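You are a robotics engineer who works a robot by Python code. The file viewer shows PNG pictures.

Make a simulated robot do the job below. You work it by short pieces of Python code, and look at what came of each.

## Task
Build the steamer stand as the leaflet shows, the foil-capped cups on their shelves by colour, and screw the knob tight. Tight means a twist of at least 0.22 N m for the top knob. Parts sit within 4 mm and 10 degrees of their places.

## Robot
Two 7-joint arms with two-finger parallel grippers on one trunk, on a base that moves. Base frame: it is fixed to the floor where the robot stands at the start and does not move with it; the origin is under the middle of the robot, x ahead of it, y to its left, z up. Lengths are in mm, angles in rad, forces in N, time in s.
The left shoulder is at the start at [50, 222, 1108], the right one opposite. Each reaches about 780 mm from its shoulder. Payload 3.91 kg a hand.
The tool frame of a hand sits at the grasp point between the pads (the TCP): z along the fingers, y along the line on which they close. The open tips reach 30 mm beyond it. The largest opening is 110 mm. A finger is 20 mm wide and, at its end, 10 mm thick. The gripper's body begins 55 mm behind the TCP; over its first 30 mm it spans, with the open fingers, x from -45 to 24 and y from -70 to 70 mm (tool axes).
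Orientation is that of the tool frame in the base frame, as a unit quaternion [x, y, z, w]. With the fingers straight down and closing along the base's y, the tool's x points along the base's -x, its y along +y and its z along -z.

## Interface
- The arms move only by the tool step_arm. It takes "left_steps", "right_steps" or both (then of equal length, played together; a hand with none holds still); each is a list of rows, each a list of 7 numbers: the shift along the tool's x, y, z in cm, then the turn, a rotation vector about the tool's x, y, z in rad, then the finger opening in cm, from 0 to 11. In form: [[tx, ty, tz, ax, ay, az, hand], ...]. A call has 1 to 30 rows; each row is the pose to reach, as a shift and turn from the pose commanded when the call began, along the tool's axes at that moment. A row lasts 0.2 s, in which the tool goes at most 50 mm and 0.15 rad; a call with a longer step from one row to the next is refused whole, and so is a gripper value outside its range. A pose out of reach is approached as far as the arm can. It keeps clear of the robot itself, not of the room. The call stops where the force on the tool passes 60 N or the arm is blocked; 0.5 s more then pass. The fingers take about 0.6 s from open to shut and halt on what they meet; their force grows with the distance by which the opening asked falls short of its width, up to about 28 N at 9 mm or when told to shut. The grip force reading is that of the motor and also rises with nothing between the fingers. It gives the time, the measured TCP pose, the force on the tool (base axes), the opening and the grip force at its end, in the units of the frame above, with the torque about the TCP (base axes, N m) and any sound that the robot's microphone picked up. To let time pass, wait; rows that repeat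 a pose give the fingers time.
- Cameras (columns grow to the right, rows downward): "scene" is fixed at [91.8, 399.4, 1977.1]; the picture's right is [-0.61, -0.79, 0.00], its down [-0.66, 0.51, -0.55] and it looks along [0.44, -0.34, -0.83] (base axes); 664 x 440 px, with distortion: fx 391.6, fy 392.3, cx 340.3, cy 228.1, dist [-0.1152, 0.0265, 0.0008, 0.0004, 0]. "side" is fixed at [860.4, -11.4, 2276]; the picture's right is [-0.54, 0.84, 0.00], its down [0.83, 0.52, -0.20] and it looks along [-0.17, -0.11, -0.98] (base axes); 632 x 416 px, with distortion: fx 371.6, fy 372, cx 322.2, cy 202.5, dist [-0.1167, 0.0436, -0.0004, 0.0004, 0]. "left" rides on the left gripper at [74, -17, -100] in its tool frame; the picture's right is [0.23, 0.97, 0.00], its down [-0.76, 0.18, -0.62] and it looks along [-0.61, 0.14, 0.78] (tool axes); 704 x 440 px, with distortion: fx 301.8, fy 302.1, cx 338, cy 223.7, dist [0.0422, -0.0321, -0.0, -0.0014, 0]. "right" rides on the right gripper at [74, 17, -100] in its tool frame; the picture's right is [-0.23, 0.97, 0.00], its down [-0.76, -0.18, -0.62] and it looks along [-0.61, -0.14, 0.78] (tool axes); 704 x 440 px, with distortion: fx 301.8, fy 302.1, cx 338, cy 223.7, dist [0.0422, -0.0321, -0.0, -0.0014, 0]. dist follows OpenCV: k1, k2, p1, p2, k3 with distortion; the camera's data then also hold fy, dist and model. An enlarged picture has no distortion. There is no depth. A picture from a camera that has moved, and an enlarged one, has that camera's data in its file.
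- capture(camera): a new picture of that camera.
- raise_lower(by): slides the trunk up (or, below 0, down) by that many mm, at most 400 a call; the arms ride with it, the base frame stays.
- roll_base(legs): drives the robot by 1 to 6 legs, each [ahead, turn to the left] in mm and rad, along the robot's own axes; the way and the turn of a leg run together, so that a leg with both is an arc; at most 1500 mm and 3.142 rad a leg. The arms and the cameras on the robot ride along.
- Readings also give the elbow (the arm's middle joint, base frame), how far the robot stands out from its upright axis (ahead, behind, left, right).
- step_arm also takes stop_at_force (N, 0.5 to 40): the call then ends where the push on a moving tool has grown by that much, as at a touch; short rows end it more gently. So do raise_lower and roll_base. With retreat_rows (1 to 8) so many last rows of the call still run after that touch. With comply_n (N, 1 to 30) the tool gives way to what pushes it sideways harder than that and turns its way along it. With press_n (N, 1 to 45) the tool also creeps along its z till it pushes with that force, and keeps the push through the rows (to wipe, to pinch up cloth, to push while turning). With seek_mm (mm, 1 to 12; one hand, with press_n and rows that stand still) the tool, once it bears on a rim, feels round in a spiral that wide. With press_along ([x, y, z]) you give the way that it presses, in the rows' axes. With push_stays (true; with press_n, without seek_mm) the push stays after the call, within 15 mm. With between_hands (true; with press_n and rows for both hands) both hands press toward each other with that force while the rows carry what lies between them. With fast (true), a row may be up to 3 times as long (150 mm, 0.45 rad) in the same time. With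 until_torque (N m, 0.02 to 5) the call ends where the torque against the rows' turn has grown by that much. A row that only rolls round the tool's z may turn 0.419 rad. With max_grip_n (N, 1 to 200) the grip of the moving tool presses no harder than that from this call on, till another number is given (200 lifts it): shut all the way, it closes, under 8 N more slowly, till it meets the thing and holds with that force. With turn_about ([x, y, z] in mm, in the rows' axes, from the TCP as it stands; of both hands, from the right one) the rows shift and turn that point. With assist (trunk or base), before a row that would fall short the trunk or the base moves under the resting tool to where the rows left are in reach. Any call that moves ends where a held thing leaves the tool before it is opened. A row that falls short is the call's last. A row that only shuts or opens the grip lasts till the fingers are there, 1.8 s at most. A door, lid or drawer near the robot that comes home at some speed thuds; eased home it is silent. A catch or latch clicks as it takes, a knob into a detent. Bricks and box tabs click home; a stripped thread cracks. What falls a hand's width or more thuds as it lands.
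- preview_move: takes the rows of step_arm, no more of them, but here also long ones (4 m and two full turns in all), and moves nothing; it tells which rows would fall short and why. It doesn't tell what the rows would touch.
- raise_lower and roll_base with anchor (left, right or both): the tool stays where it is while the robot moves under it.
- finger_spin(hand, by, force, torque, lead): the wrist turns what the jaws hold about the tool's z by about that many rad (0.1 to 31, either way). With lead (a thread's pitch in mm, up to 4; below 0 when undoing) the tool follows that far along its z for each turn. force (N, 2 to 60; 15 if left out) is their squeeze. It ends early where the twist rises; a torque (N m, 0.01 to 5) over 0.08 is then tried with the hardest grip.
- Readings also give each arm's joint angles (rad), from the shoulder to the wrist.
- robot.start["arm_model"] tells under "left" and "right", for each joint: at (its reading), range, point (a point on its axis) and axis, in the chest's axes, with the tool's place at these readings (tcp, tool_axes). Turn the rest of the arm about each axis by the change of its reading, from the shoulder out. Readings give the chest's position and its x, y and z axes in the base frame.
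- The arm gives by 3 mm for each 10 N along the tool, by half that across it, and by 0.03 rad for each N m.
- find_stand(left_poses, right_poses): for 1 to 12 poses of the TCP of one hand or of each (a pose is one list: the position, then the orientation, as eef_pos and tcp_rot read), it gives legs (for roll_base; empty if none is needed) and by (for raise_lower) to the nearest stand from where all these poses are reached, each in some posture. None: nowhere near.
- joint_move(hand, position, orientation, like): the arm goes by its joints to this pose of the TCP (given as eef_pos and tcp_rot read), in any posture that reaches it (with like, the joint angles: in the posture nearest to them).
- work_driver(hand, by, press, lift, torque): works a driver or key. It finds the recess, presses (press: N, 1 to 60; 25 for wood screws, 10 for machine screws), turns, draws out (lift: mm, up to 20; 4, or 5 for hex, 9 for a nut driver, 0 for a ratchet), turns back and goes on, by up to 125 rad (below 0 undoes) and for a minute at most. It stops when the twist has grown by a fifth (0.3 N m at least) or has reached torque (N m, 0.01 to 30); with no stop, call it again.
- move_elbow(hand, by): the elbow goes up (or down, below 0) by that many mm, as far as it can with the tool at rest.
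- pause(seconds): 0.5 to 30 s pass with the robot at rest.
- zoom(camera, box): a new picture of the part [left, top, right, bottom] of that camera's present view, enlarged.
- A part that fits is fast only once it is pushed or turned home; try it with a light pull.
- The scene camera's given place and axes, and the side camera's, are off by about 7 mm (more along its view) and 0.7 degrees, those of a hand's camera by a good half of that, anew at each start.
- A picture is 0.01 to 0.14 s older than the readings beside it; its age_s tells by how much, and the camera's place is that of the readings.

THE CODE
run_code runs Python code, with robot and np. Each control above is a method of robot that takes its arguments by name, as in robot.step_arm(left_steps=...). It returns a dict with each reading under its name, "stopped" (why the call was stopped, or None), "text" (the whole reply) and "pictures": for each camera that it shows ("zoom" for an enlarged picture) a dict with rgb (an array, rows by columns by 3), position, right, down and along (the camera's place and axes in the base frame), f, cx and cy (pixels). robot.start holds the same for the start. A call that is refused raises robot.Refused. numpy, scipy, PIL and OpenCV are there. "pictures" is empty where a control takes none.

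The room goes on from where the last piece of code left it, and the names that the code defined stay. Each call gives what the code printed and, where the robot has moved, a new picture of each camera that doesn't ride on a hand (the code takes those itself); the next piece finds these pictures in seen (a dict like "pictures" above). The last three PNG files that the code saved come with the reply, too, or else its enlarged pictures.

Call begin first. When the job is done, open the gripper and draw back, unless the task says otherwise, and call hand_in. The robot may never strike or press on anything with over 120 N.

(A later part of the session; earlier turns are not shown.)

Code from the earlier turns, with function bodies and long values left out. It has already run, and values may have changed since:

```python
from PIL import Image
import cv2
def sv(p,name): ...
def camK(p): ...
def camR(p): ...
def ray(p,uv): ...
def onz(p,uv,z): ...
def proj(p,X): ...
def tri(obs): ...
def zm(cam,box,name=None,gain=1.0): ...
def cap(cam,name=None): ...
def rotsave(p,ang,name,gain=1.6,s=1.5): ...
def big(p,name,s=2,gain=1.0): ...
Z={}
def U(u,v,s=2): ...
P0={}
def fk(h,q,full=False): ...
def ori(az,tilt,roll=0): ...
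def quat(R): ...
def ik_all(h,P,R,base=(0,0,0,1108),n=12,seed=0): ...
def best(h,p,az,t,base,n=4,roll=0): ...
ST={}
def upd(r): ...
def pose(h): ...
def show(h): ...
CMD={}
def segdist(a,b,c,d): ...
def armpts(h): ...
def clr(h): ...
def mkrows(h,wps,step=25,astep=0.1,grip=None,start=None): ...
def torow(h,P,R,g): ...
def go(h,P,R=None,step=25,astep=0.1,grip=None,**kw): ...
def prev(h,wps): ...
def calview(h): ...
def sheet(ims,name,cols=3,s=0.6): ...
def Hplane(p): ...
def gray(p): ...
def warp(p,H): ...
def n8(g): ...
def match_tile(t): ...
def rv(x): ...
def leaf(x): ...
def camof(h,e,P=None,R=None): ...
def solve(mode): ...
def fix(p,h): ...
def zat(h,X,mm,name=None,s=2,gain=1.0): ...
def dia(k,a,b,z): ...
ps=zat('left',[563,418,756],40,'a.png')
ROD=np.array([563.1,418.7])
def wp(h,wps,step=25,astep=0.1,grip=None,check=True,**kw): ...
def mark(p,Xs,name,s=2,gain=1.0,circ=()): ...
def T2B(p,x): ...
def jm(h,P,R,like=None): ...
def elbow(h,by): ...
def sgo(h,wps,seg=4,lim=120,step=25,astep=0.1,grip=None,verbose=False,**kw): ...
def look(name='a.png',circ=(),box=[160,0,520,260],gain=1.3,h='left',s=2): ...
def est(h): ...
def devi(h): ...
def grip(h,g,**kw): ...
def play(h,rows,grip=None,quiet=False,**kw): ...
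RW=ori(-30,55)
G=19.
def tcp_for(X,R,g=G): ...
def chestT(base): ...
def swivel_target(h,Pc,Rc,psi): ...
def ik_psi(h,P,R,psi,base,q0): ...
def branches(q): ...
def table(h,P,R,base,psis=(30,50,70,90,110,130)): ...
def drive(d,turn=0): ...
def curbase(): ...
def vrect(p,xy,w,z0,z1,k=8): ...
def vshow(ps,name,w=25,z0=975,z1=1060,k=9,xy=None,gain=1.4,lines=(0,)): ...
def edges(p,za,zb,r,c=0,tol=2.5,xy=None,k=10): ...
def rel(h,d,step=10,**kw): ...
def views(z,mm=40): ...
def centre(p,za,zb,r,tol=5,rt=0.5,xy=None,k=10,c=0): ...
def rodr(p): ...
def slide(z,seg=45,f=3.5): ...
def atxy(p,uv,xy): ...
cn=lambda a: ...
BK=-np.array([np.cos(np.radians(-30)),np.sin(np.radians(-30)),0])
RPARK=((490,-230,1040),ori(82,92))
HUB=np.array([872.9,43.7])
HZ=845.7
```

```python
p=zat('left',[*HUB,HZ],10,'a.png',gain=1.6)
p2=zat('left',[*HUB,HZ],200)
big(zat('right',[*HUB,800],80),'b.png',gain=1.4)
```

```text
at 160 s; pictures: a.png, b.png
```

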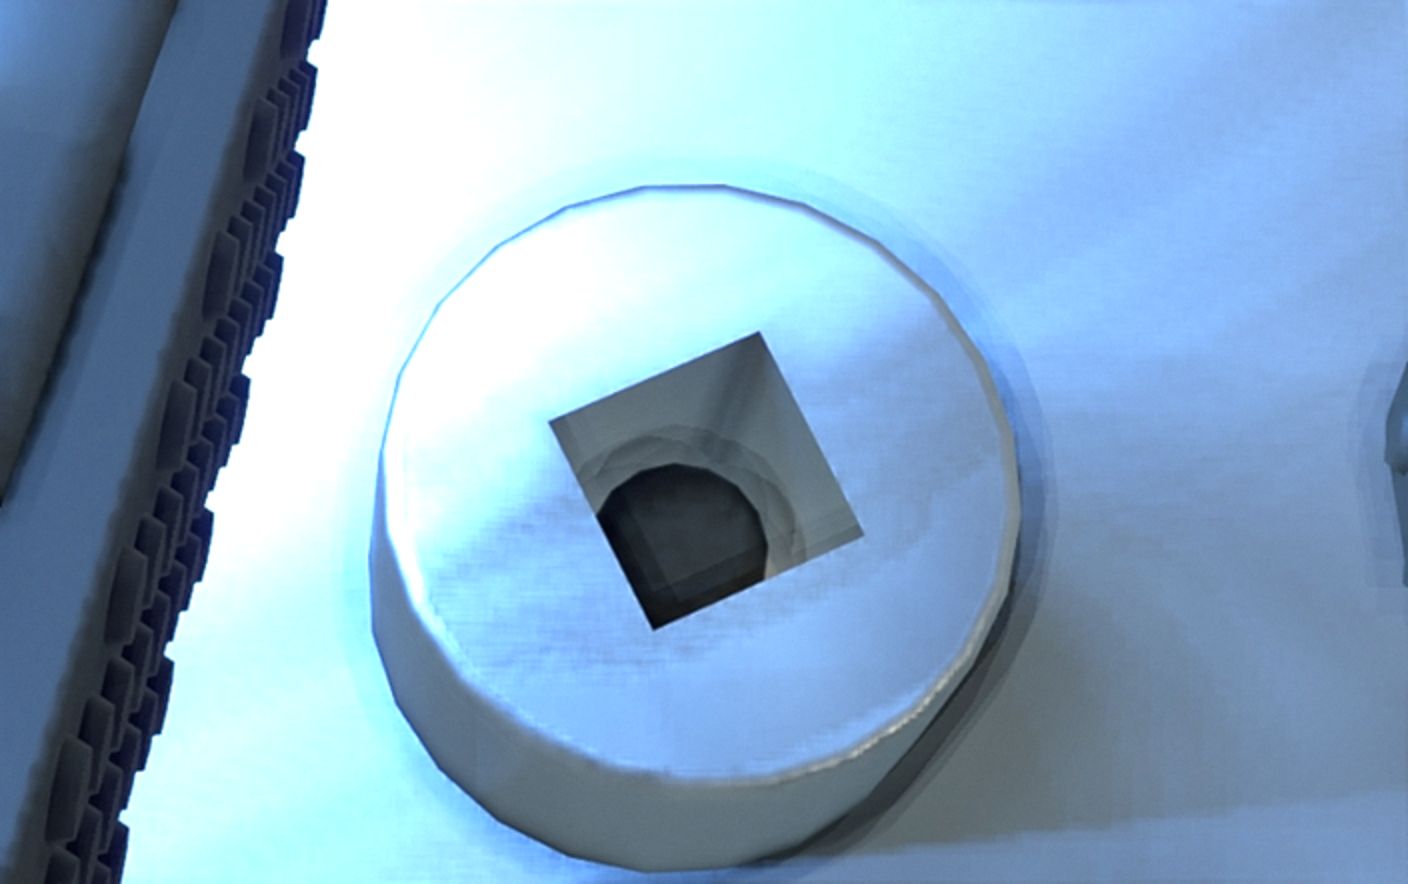

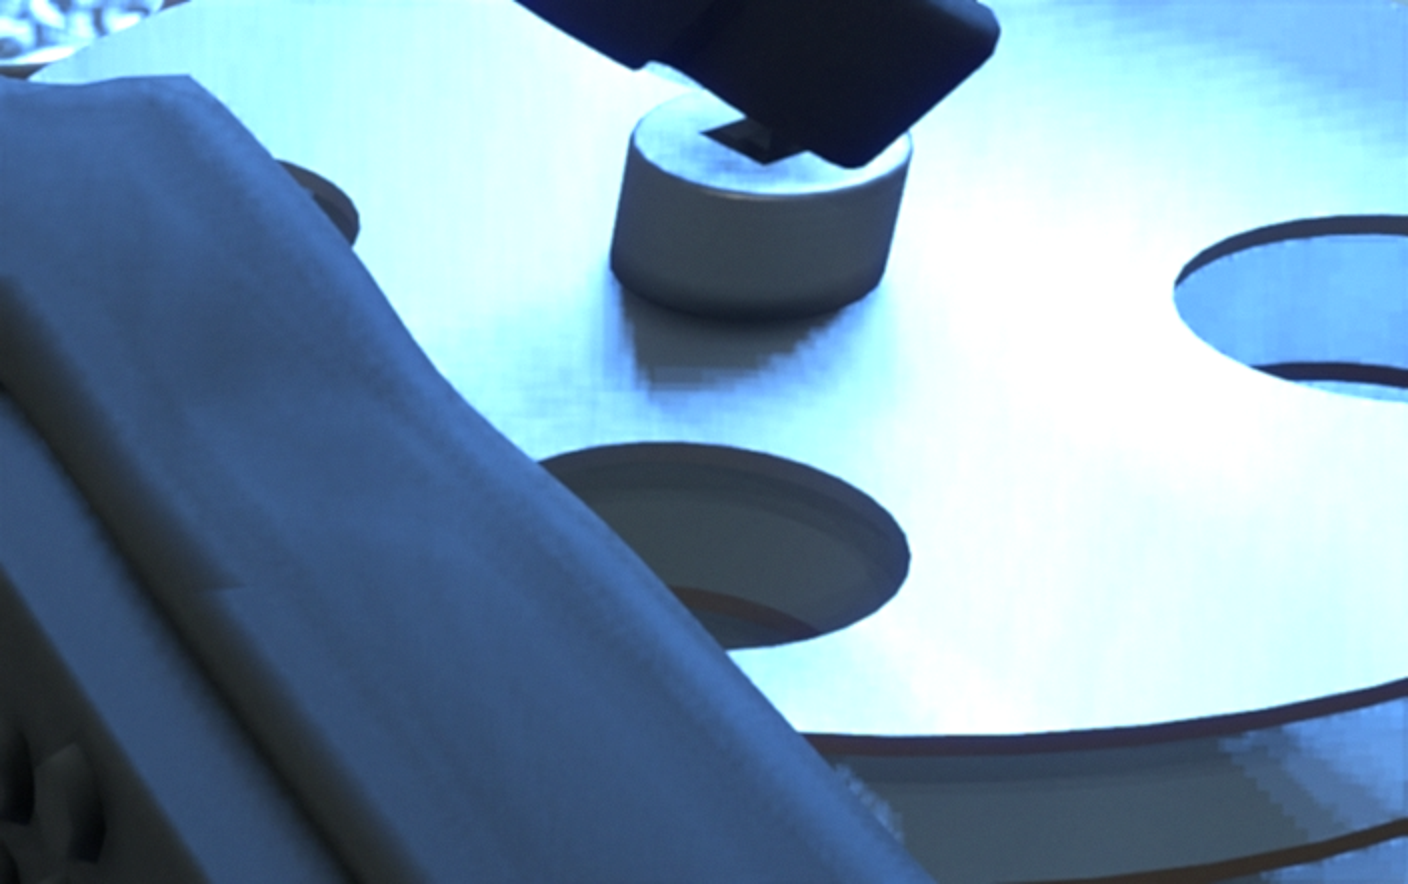

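```python
def sq(p,uvs,z):
    Q=np.array([onz(p,U(*uv),z) for uv in uvs]); c=Q.mean(0)
    ang=[(np.degrees(np.arctan2(*(q-c)[1::-1]))-45)%90 for q in Q]
    ang=[a-90 if a>45 else a for a in ang]
    return c,np.mean(ang),np.mean([np.linalg.norm(Q[i]-Q[i-1]) for i in range(4)])
c,a,s=sq(p,[(549,421),(760,331),(864,535),(653,631)],HZ); print(c,a,s)
off=c-T2B(p,[0,0,G]); print(off)
rel('left',(off[0],off[1],-22),step=6)
ok=rel('left',(0,0,-16),step=1.5,stop_at_force=2.5)
p=zat('left',[*HUB,HZ],25,'a.png',gain=1.2)
```

```text
[871.69  44.33 845.7 ] 4.954263288274333 10.94200344547583
[  2.29   3.1  -28.52]
left at [861.72  54.59 864.6 ] dev [-1.12 -2.09  0.  ] [ 1. -1. -5.] F [0.9, 0.3, -0.2] gap 46.4 elb [456.4, 241.5, 952.9] clr [206, 204, 330] q [ 0.86  0.11 -0.59  0.98 -2.51  0.74 -0.15]
touch in row 10 at [861.14  53.93 853.84] cmd [861.72  54.59 853.84] F [0.4, 0.0, 0.1] T [0.0, 0.01, 0.02] []
at 164 s; pictures: scene, side, a.png
```

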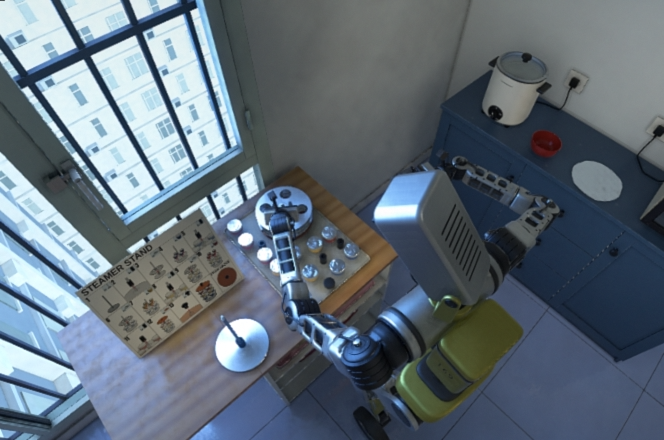

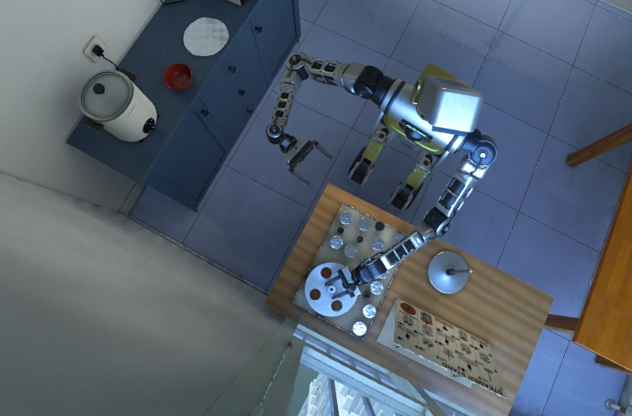

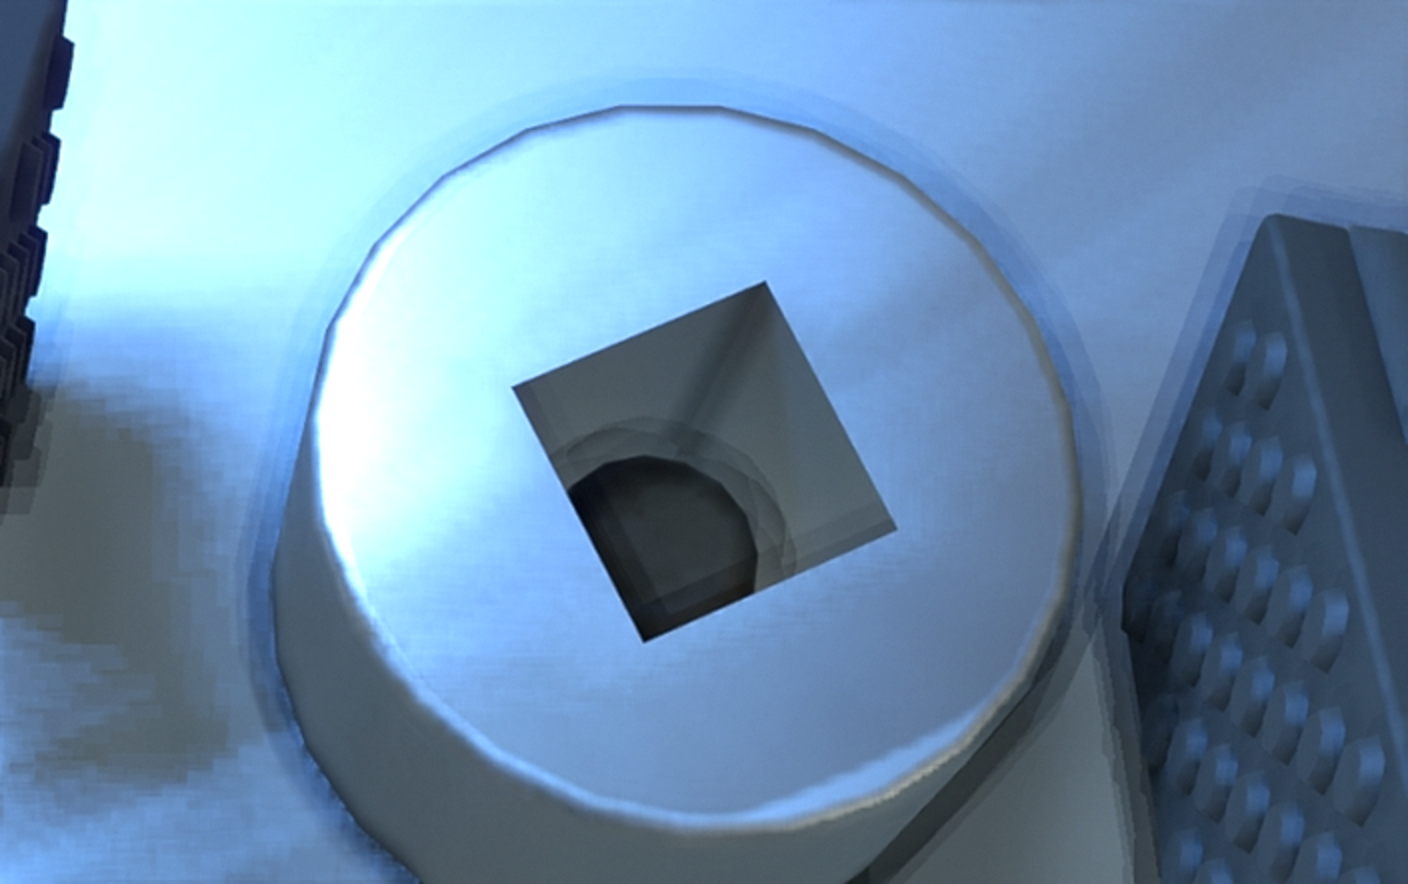

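```python
zt=T2B(p,[0,0,G])[2]+2.8
c,a,s=sq(p,[(512,387),(766,281),(898,530),(644,643)],zt); off=c-T2B(p,[0,0,G]); print(c,a,s,off)
rel('left',(0,0,1.5)); rel('left',(off[0],off[1],0))
grip('left',0,max_grip_n=200)
r=upd(robot.pause(seconds=0.6)); print(ST['left_contact_force'],ST['left_wrist_torque'])
ok=rel('left',(0,0,28),step=3,stop_at_force=8)
r=upd(robot.pause(seconds=1)); print(r['text'])
p=look(s=1,gain=1); big(zat('right',[*HUB,840],140),'b.png',s=1.5,gain=1.2)
```

```text
[872.53  44.07 845.74] 4.852961324169826 11.030498640076011 [-2.06 -2.02  2.8 ]
left at [861.72  54.59 855.34] dev [-2.12  0.21 -1.04] [ 1. -1. -5.] F [-0.7, -0.3, 0.3] gap 46.4 elb [459.9, 242.9, 948.4] clr [207, 204, 329] q [ 0.85  0.11 -0.6   0.96 -2.5   0.72 -0.17]
left at [859.66  52.56 855.34] dev [-2.26  0.34 -2.14] [ 1. -1. -5.] F [-0.7, 0.0, 0.9] gap 46.4 elb [457.5, 241.3, 947.3] clr [207, 205, 329] q [ 0.84  0.11 -0.6   0.98 -2.51  0.72 -0.15]
gap 29.1 gf 27.9 F [-0.6, 0.8, -0.3] T [0.0, 0.05, -0.02]
[-0.1, 0.1, 0.4] [-0.02, 0.02, 0.01]
left at [859.66  52.56 883.34] dev [-2.36 -1.36 -2.14] [ 2.  1. -5.] F [0.1, -0.5, -1.8] gap 29.1 elb [463.1, 243.2, 952.7] clr [202, 201, 331] q [ 0.87  0.12 -0.6   1.04 -2.53  0.8  -0.1 ]
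time_s: 169.6
left_eef_pos: [857.3, 51.4, 880.9]
left_tcp_rot: [0.856, -0.232, 0.445, 0.121]
left_contact_force: [0.4, -0.3, -2.8]
left_mean force: [-0.04, 0.17, -2.19]
left_wrist_torque: [0.01, 0.03, 0.01]
left_finger_gap: 29.1
left_grasp_force: 28.1
left_joint angles: [0.869, 0.124, -0.599, 1.04, -2.527, 0.799, -0.105]
left_elbow: [460.3, 246.5, 956.3]
right_eef_pos: [546.5, -233.9, 1041.8]
right_tcp_rot: [0.525, 0.457, 0.544, -0.469]
right_contact_force: [-1.1, -0.3, 0.0]
right_mean force: [0.15, -0.04, -0.02]
right_wrist_torque: [0.04, 0.02, 0.03]
right_finger_gap: 110.1
right_grasp_force: 0.0
right_joint angles: [0.049, 1.199, -0.117, 1.902, -0.37, 1.086, -1.52]
right_elbow: [242.0, -500.5, 1025.4]
trunk travel left (down, up): [-377.0, 106.0]
robot x, y, heading: [174.3, -2.0, -0.007]
stands out: [724.0, 293.0, 318.0, 567.0]
chest position: [171.1, -0.6, 1134.2]
chest axes: [[1.0, -0.0095, -0.0003], [0.0095, 1.0, 0.0], [0.0003, 0.0, 1.0]]
at 170 s; pictures: scene, side, a.png, b.png
```

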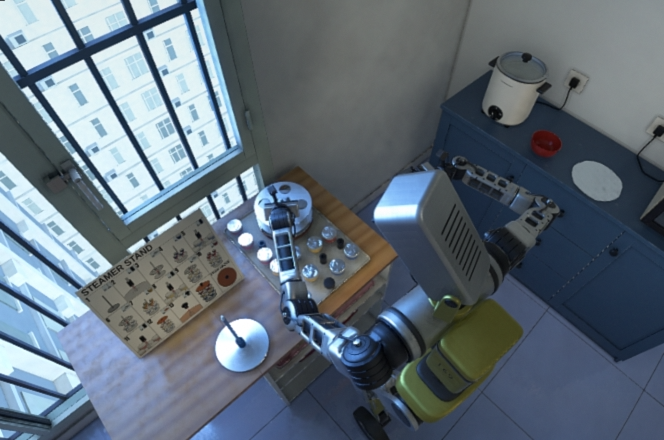

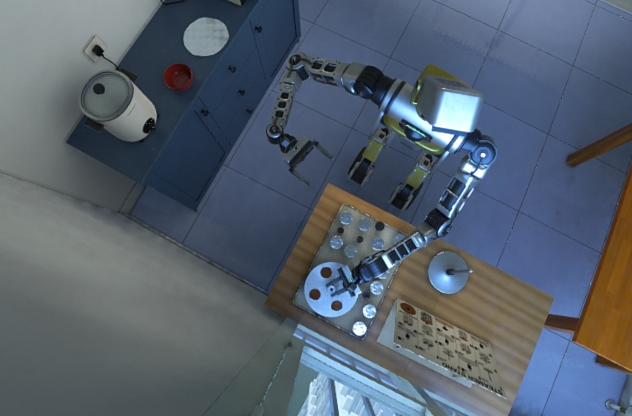

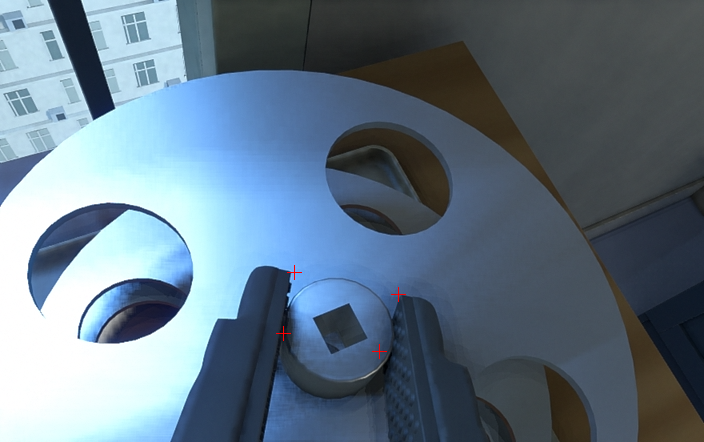

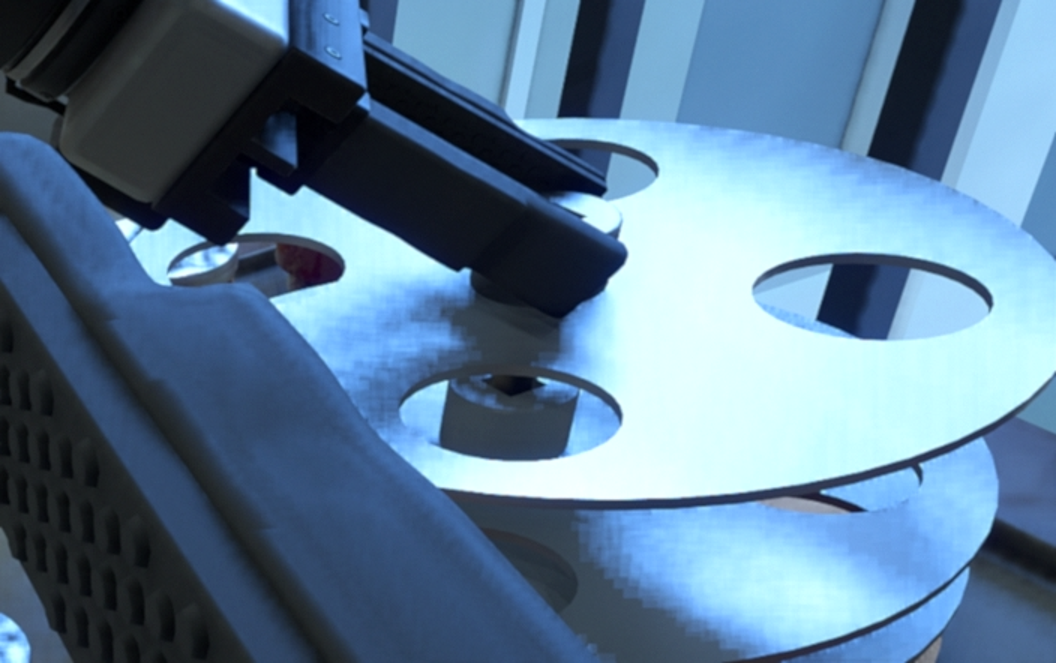

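```python
sgo('left',[((850,54,925),RW),((800,60,950),RW)],step=18)
drive(-55)
sgo('left',[(tcp_for((630,190,1065),RW),RW),(tcp_for((*ROD,1065),RW),RW),(tcp_for((*ROD,1042),RW),RW)],step=20,seg=8)
ROBS=((500,130,975),ori(72,106))
wp('right',[((500,-60,1010),ori(76,100)),ROBS])
pr=zat('right',[*ROD,1020],130,'a.png',s=1.5); pl=look('b.png',s=1,gain=1); pd=zat('side',[*ROD,1020],25,'c.png',s=1.5)
```

```text
left at [800.  60. 950.] dev [-0.3  0.6 -0.9] [ 3.  1. -2.] F [-0.4, 0.4, -1.9] gap 29.1 elb [443.2, 281.7, 944.1] clr [182, 180, 302] q [ 0.79  0.25 -0.58  1.5  -2.59  1.09  0.1 ]
  min clr [182 180 302]
drive None [116.7, -0.2, -0.008] yaw -0.0015 dev [-0.04  0.99 -1.68] [ 3.48 -2.64  1.55]
left at [ 549.62  426.48 1052.9 ] dev [-0.92  0.82  0.5 ] [ 2. -0. -2.] F [0.3, 0.6, -2.4] gap 29.1 elb [214.8, 456.0, 958.1] clr [349, 224, 40] q [ 0.16  0.88  0.61  1.89 -1.71  1.56 -0.44]
  min clr [215 176  40]
right at [500. 130. 975.] dev [ 2.6 -2.6  1. ] [-9. -4.  2.] F [1.1, 0.1, 0.9] gap 110.1 elb [282.3, -278.7, 870.9] clr [750, 480, 298] q [ 0.38  0.23 -0.92  1.8  -1.04  0.27 -1.57]
at 184 s; pictures: scene, side, a.png, b.png, c.png
```

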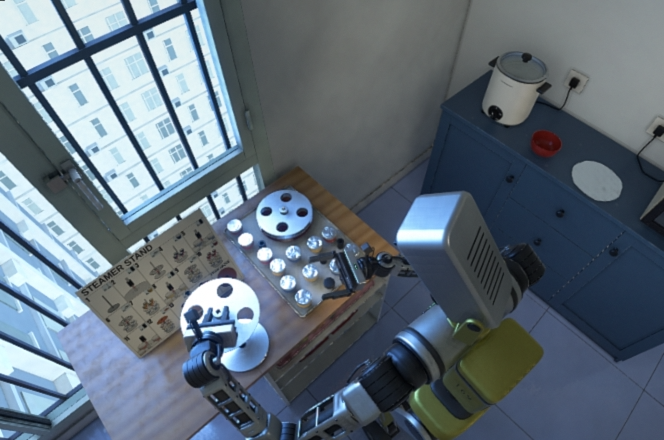

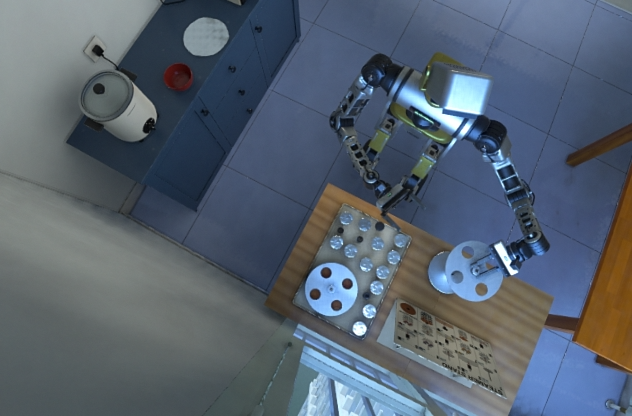

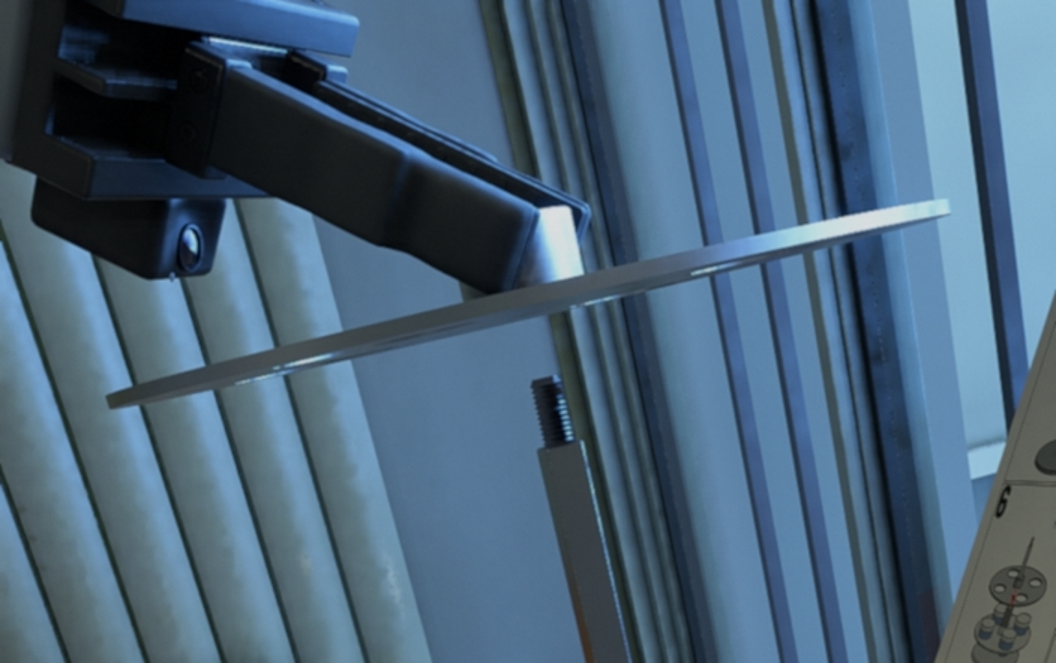

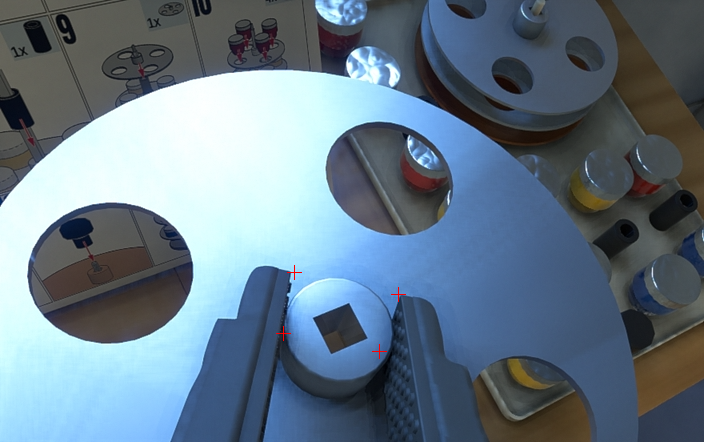

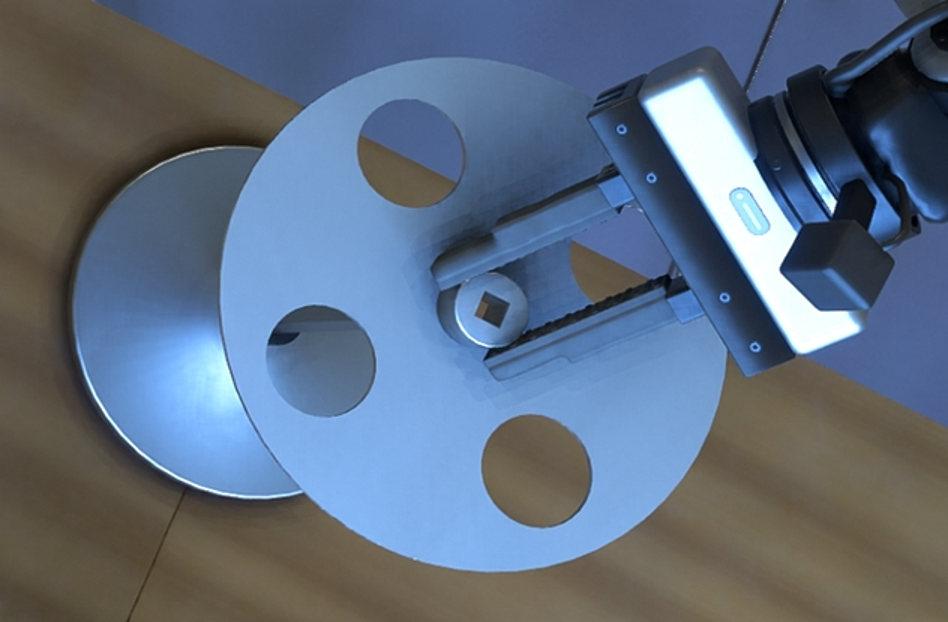

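```python
def hrect(p,xy,w,z,k=4):
    K,_=camK(p); H=K@camR(p)@np.c_[np.array([0,-1,0])/k,np.array([-1.,0,0])/k,np.r_[np.array(xy)+w,z]-p['position']]
    return cv2.warpPerspective(p['rgb'],H,(int(2*w*k)+1,)*2,flags=cv2.INTER_CUBIC|cv2.WARP_INVERSE_MAP)
def circfit(p,c,r,tol=3,arc=None,n=90,ret=False):
    "edge fit of a level circle of about radius r near c; returns centre, radius, inliers"
    c=np.array(c,float); g=np.log(cv2.GaussianBlur(p['rgb'].astype('float32'),(0,0),0.8)+15)
    a=np.linspace(0,2*np.pi,n,endpoint=False); 
    if arc is not None: a=np.radians(np.linspace(arc[0],arc[1],n))
    t=np.arange(-tol-1,tol+1.01,0.1); D=np.c_[np.cos(a),np.sin(a),0*a]
    X=c+D[:,None,:]*(r+t)[None,:,None]; uv=proj(p,X.reshape(-1,3)).reshape(len(a),len(t),2).astype('float32')
    ok=((uv>1).all(2)&(uv[...,0]<g.shape[1]-2)&(uv[...,1]<g.shape[0]-2)).all(1)
    im=cv2.remap(g,uv[...,0],uv[...,1],cv2.INTER_LINEAR); im=cv2.GaussianBlur(im,(7,1),1.5)
    gr=np.linalg.norm(np.gradient(im,axis=1),axis=2); gr=gr/(gr.max(1,keepdims=True)+0.004); gr[~ok]=0
    best_=None; gs=np.arange(-tol,tol+.01,0.2)
    DX,DY=np.meshgrid(gs,gs); DX=DX.ravel();DY=DY.ravel()
    for dr in(-.4,-.2,0,.2,.4):
        idx=np.clip(np.round((DX[:,None]*D[:,0]+DY[:,None]*D[:,1]+dr-t[0])/0.1).astype(int),0,len(t)-1)
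        sc=gr[np.arange(len(a))[None],idx].sum(1); i=sc.argmax()
        if best_ is None or sc[i]>best_[0]: best_=(sc[i],DX[i],DY[i],dr)
    x=np.array(best_[1:]); e=x[0]*D[:,0]+x[1]*D[:,1]+x[2]
    m=np.abs(t[None]-e[:,None])<0.6; j=(gr*m).argmax(1); w=(gr*m).max(1)>0.45
    A=np.c_[D[:,:2],np.ones(len(a))]
    x=np.linalg.lstsq(np.r_[A[w],[[0,0,1.5]]],np.r_[t[j][w],0],rcond=None)[0]
    return c[:2]+x[:2],round(r+x[2],2),int(w.sum())
def platemeas(zb,name='a.png'):
    pr=zat('right',[*ROD,zb],125); pd=zat('side',[*ROD,zb],25)
    d=np.linalg.norm(ROD-pr['position'][:2]); hw=102/np.sqrt(1-(102/d)**2)
    im,e=vrect(pr,ROD,115,zb-25,zb+25,6); Image.fromarray(im).save(name)
    return pr,pd,hw
pr,pd,hw=platemeas(1026); print(hw)
print('rod',centre(pr,965,985,rodr(pr)),'plate',centre(pr,1025,1027,hw,rt=1))
for z in(1026,1028): print(z,circfit(pd,[*ROD,z],102,tol=4),[circfit(pd,[*(ROD+66*np.array([np.cos(np.radians(a)),np.sin(np.radians(a))])),z],22,tol=4) for a in(50,230,320)])
pl=zat('left',[*ROD,1045],10,'b.png',s=1)
```

```text
105.17593048099336
rod (0.55, 12.12, array([ 0.98, -0.18])) plate (0.1, 210.05, array([ 0.98, -0.18]))
1026 (array([562.66, 418.47]), np.float64(102.18), 78) [(array([605.25, 468.96]), np.float64(21.94), 90), (array([519.96, 367.97]), np.float64(22.04), 90), (array([613.27, 375.94]), np.float64(22.01), 90)]
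1028 (array([563.13, 417.81]), np.float64(102.03), 76) [(array([605.67, 468.23]), np.float64(21.89), 90), (array([520.52, 367.38]), np.float64(21.99), 90), (array([613.67, 375.31]), np.float64(21.96), 90)]
at 184 s; pictures: a.png, b.png
```

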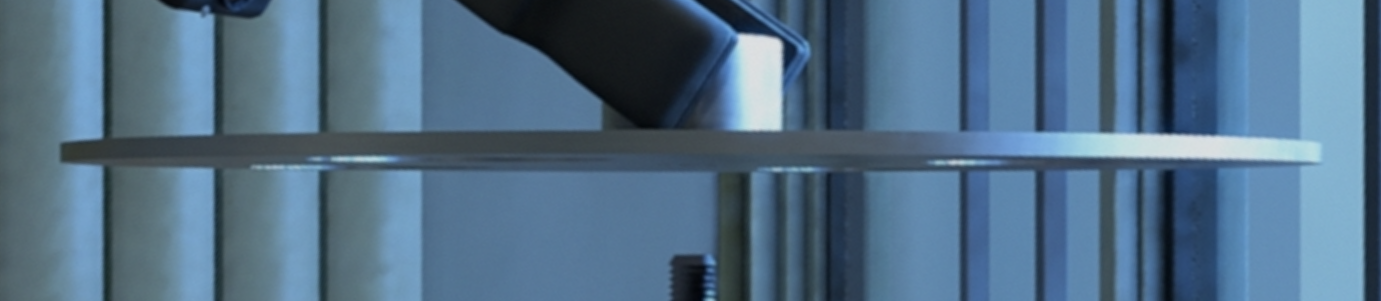

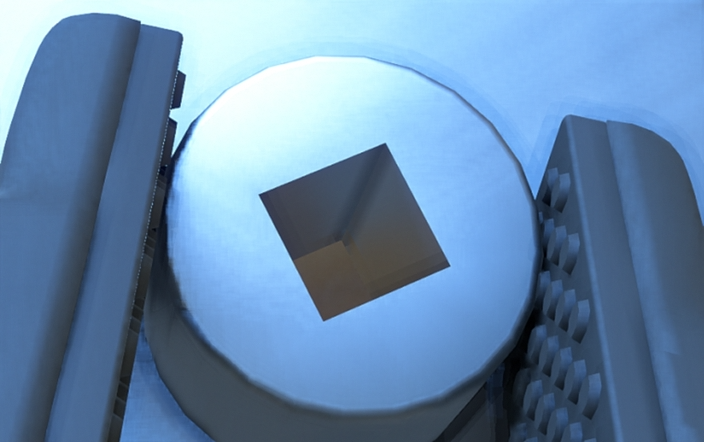

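```python
SIDE_ROD=-0.55
def plateoff(zb,holes=(50,230,320),name='a.png'):
    pr,pd,hw=platemeas(zb,name)
    a=centre(pr,min(zb-35,965),min(zb-15,985),rodr(pr)); b=centre(pr,zb+0.7,zb+2.5,hw,rt=1)
    c=circfit(pd,[*ROD,zb+3],102,tol=4)
    dd=ROD-pd['position'][:2]; dd/=np.linalg.norm(dd); e2=np.array([dd[1],-dd[0]])
    o=np.linalg.solve(np.array([a[2],e2]),[b[0]-a[0],(c[0]-ROD)@e2-SIDE_ROD])
    print('rod',a[:2],'plate',b[:2],'side',c,'-> offset',o); return o
ok=rel('left',(0.3,-0.5,-11),step=3,stop_at_force=3)
ok=ok and rel('left',(0,0,-16),step=1.5,stop_at_force=2.5)
o=plateoff(997)
pl=zat('left',[*ROD,1018],10,'b.png',s=1)
```

```text
left at [ 549.92  425.98 1041.9 ] dev [ 0.48 -0.28 -0.3 ] [ 3.  1. -2.] F [0.5, 0.2, -2.5] gap 29.1 elb [209.8, 452.3, 952.5] clr [351, 217, 30] q [ 0.15  0.86  0.61  1.88 -1.72  1.55 -0.46]
left at [ 549.92  425.98 1025.9 ] dev [-0.22 -0.28 -0.3 ] [ 3.  1. -2.] F [0.3, 0.9, -2.1] gap 29.1 elb [203.9, 449.1, 943.6] clr [357, 207, 17] q [ 0.11  0.83  0.62  1.89 -1.74  1.53 -0.49]
rod (0.5, 12.02) plate (1.65, 210.14) side (array([564.36, 417.11]), np.float64(102.07), 76) -> offset [ 1.1 -0.4]
at 188 s; pictures: scene, side, a.png, b.png
```

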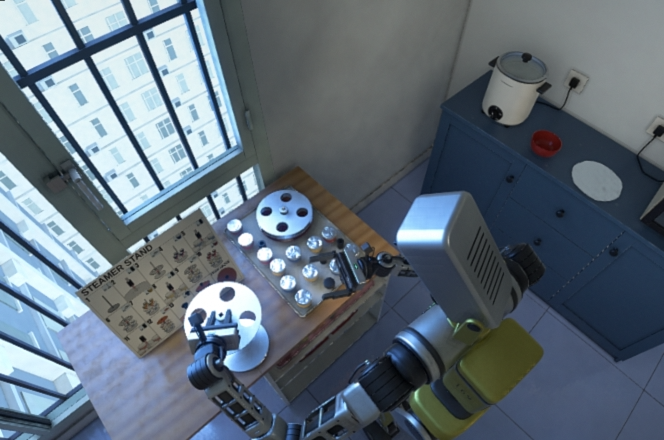

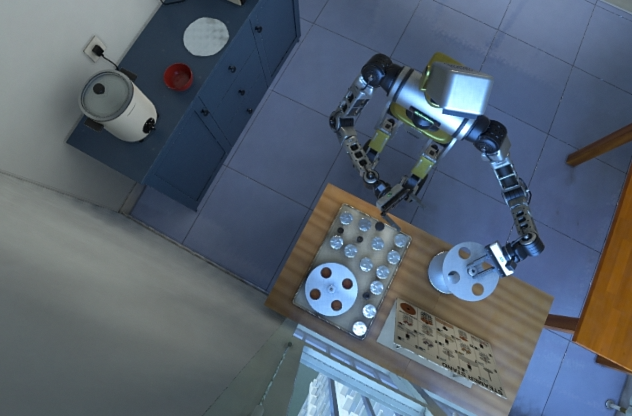

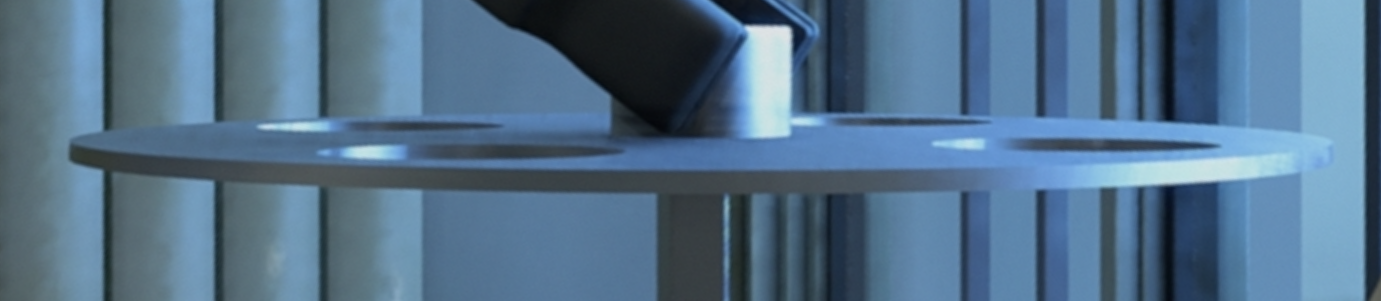

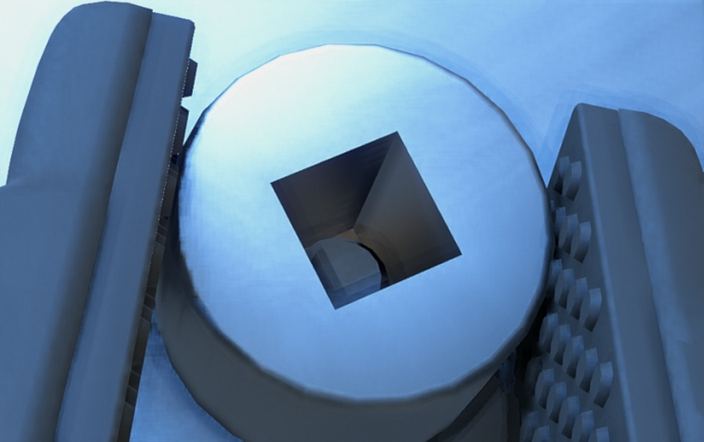

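```python
rel('left',(-o[0]*.9,-o[1]*.9,-2))
o=plateoff(995)
if np.linalg.norm(o)>0.35:
    rel('left',(-o[0]*.9,-o[1]*.9,-0.3)); o=plateoff(994.7)
ok=rel('left',(-o[0]*.7,-o[1]*.7,-10),step=1.0,stop_at_force=2.5)
o=plateoff(CMD['left'][0][2]-29)
```

```text
left at [ 548.93  426.34 1023.9 ] dev [-0.23  0.36 -0.1 ] [ 2. -1. -2.] F [-0.4, 0.0, -2.6] gap 29.1 elb [206.9, 450.4, 944.9] clr [359, 208, 18] q [ 0.1   0.82  0.62  1.89 -1.74  1.53 -0.5 ]
rod (0.4, 12.02) plate (-0.25, 209.54) side (array([562.66, 418.78]), np.float64(102.15), 76) -> offset [-0.47  1.08]
left at [ 549.35  425.37 1023.6 ] dev [ 0.95  0.13 -0.9 ] [ 2. -0. -2.] F [-0.3, -0.1, -2.9] gap 29.1 elb [206.6, 447.8, 942.2] clr [358, 205, 15] q [ 0.1   0.82  0.62  1.89 -1.74  1.52 -0.5 ]
rod (0.5, 12.02) plate (0.85, 211.74) side (array([564.46, 417.04]), np.float64(101.99), 76) -> offset [0.46 0.6 ]
touch in row 10 at [ 548.48  426.61 1016.68] cmd [ 549.13  425.08 1016.72] F [0.5, 0.2, -2.1] T [0.03, 0.02, 0.02] []
rod (0.45, 11.92) plate (0.8, 208.34) side (array([562.7 , 417.33]), np.float64(102.04), 75) -> offset [ 0.14 -1.19]
at 191 s; pictures: scene, side, a.png
```

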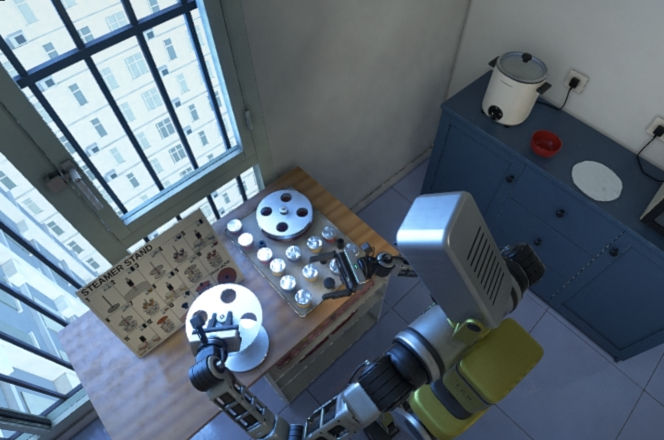

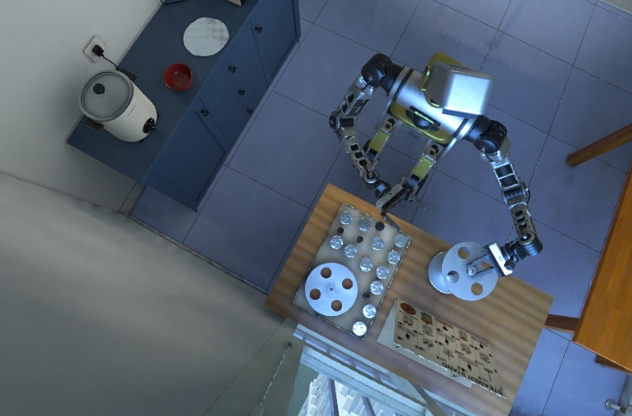

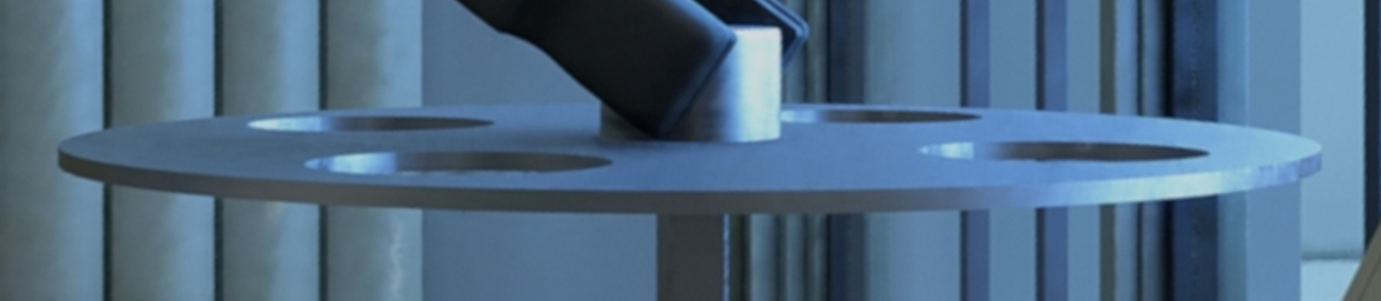

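```python
pl=zat('left',[*ROD,1008],10,'a.png',s=2)
r=upd(robot.pause(seconds=1)); print(r['left_mean force'])
```

```text
[0.38, -0.01, -2.5]
at 192 s; pictures: scene, side, a.png
```

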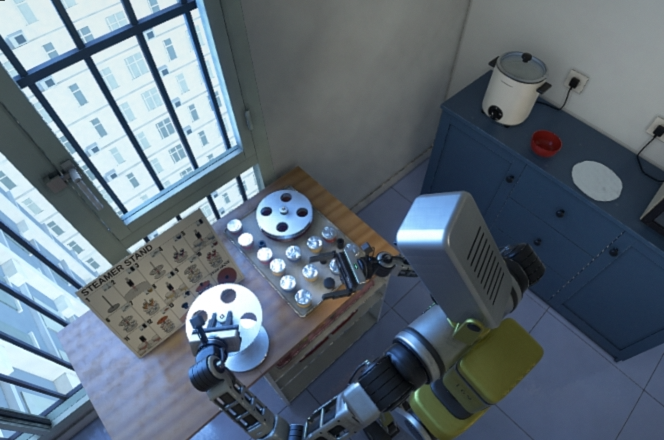

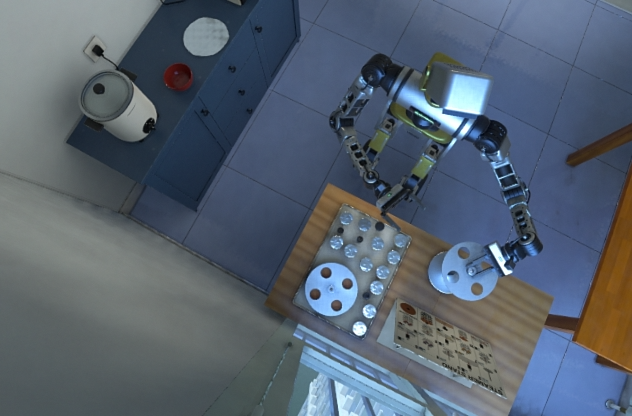

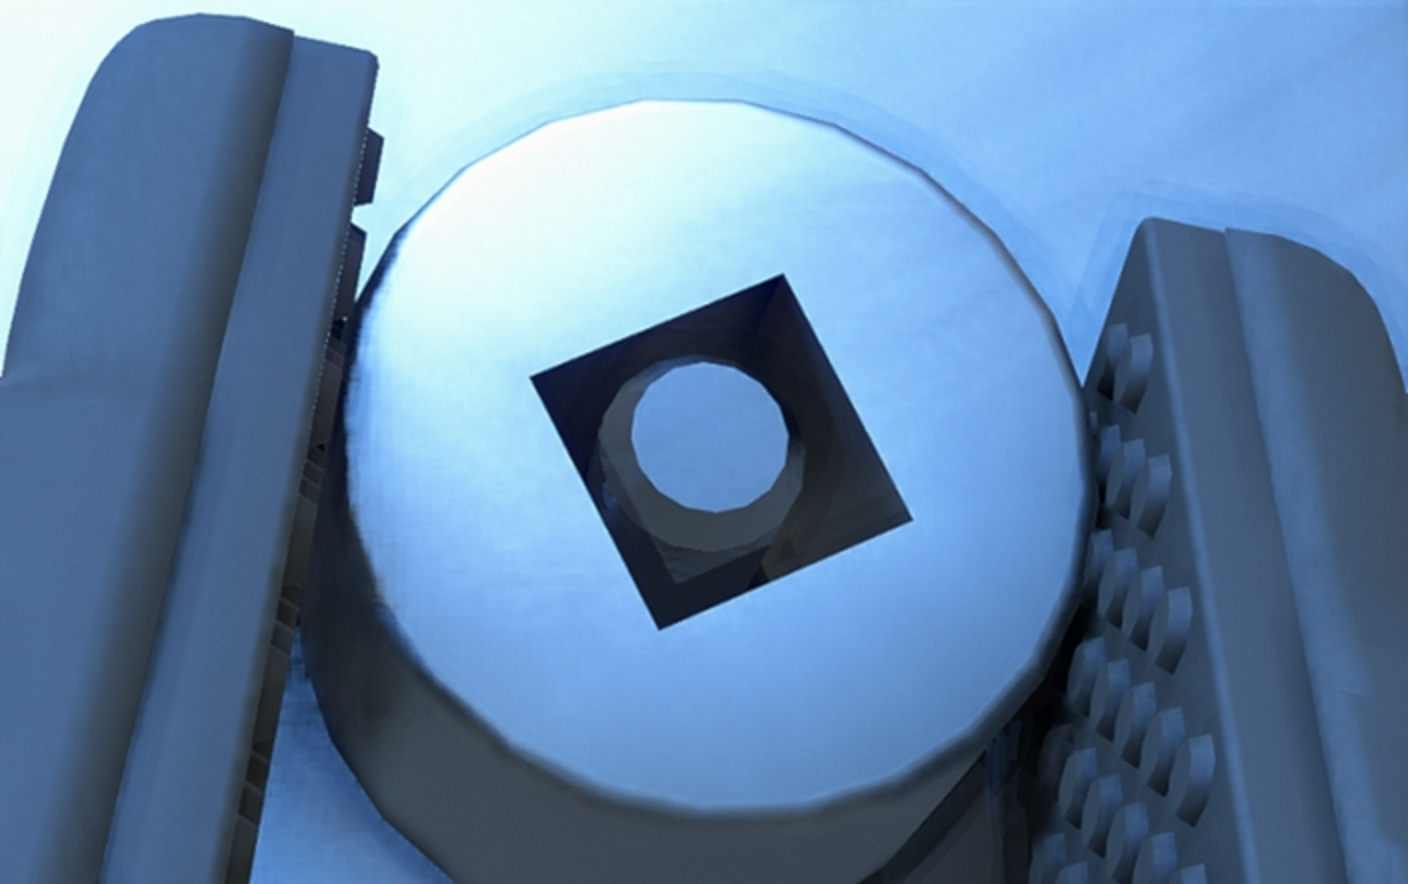

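```python
c,a,s=sq(pl,[(530,377),(783,273),(913,520),(660,631)],1008.2); st=onz(pl,U(710,436),1008.2); print(c,a,s,st-c)
d=st-c
rel('left',(d[0]*.8,d[1]*.8,0.3))
ok=rel('left',(0,0,-12),step=1.0,stop_at_force=3)
pl=zat('left',[*ROD,1000],10,'a.png',s=1)
```

```text
[ 562.93  418.26 1008.2 ] 4.997115106023369 10.983068239189159 [0.63 0.26 0.  ]
left at [ 549.64  425.29 1017.02] dev [-1.04  0.71  0.28] [ 2. -0. -2.] F [-0.3, 1.9, -1.0] gap 29.1 elb [201.5, 444.0, 939.2] clr [361, 202, 14] q [ 0.09  0.81  0.62  1.89 -1.74  1.51 -0.51]
touch in row 3 at [ 549.2   427.1  1016.07] cmd [ 549.64  425.29 1016.07] F [-0.6, -0.7, -3.4] T [-0.01, 0.0, -0.03] []
at 194 s; pictures: scene, side, a.png
```

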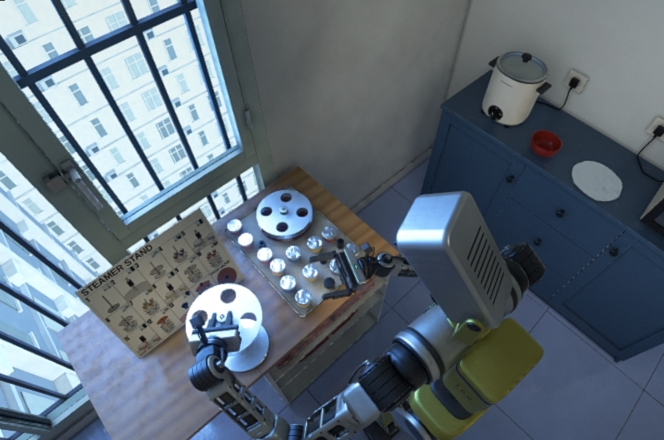

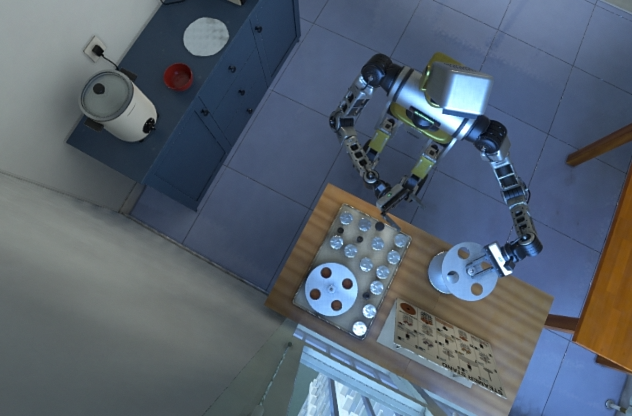

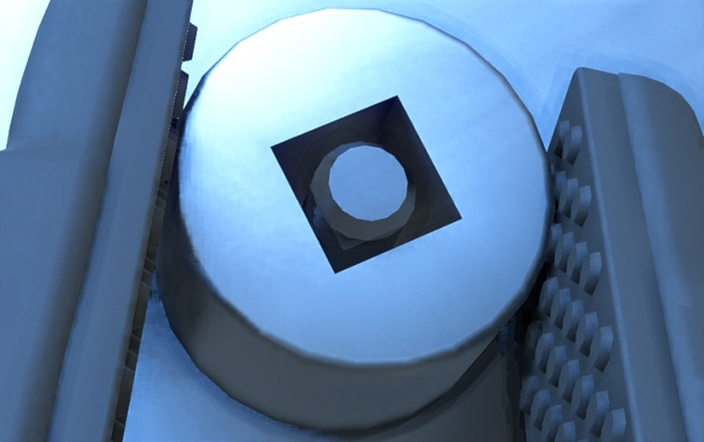

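```python
ok=rel('left',(0,0,-8),step=1.0,stop_at_force=6)
r=upd(robot.pause(seconds=1)); print(r['left_mean force'],ST['left_wrist_torque'])
pl=zat('left',[*ROD,1000],10,'a.png',s=1)
o=plateoff(CMD['left'][0][2]-30,name='b.png')
```

```text
left at [ 549.64  425.29 1008.07] dev [-0.54  1.41  1.43] [ 3.  1. -2.] F [-2.7, -1.3, -1.5] gap 29.1 elb [197.6, 444.1, 934.6] clr [364, 200, 16] q [ 0.07  0.8   0.62  1.88 -1.75  1.51 -0.53]
[-3.05, -0.95, -1.17] [0.01, 0.08, -0.02]
rod (0.65, 11.92) plate (0.45, 209.34) side (array([562.63, 419.05]), np.float64(102.29), 75) -> offset [-0.07  0.74]
at 197 s; pictures: scene, side, a.png, b.png
```

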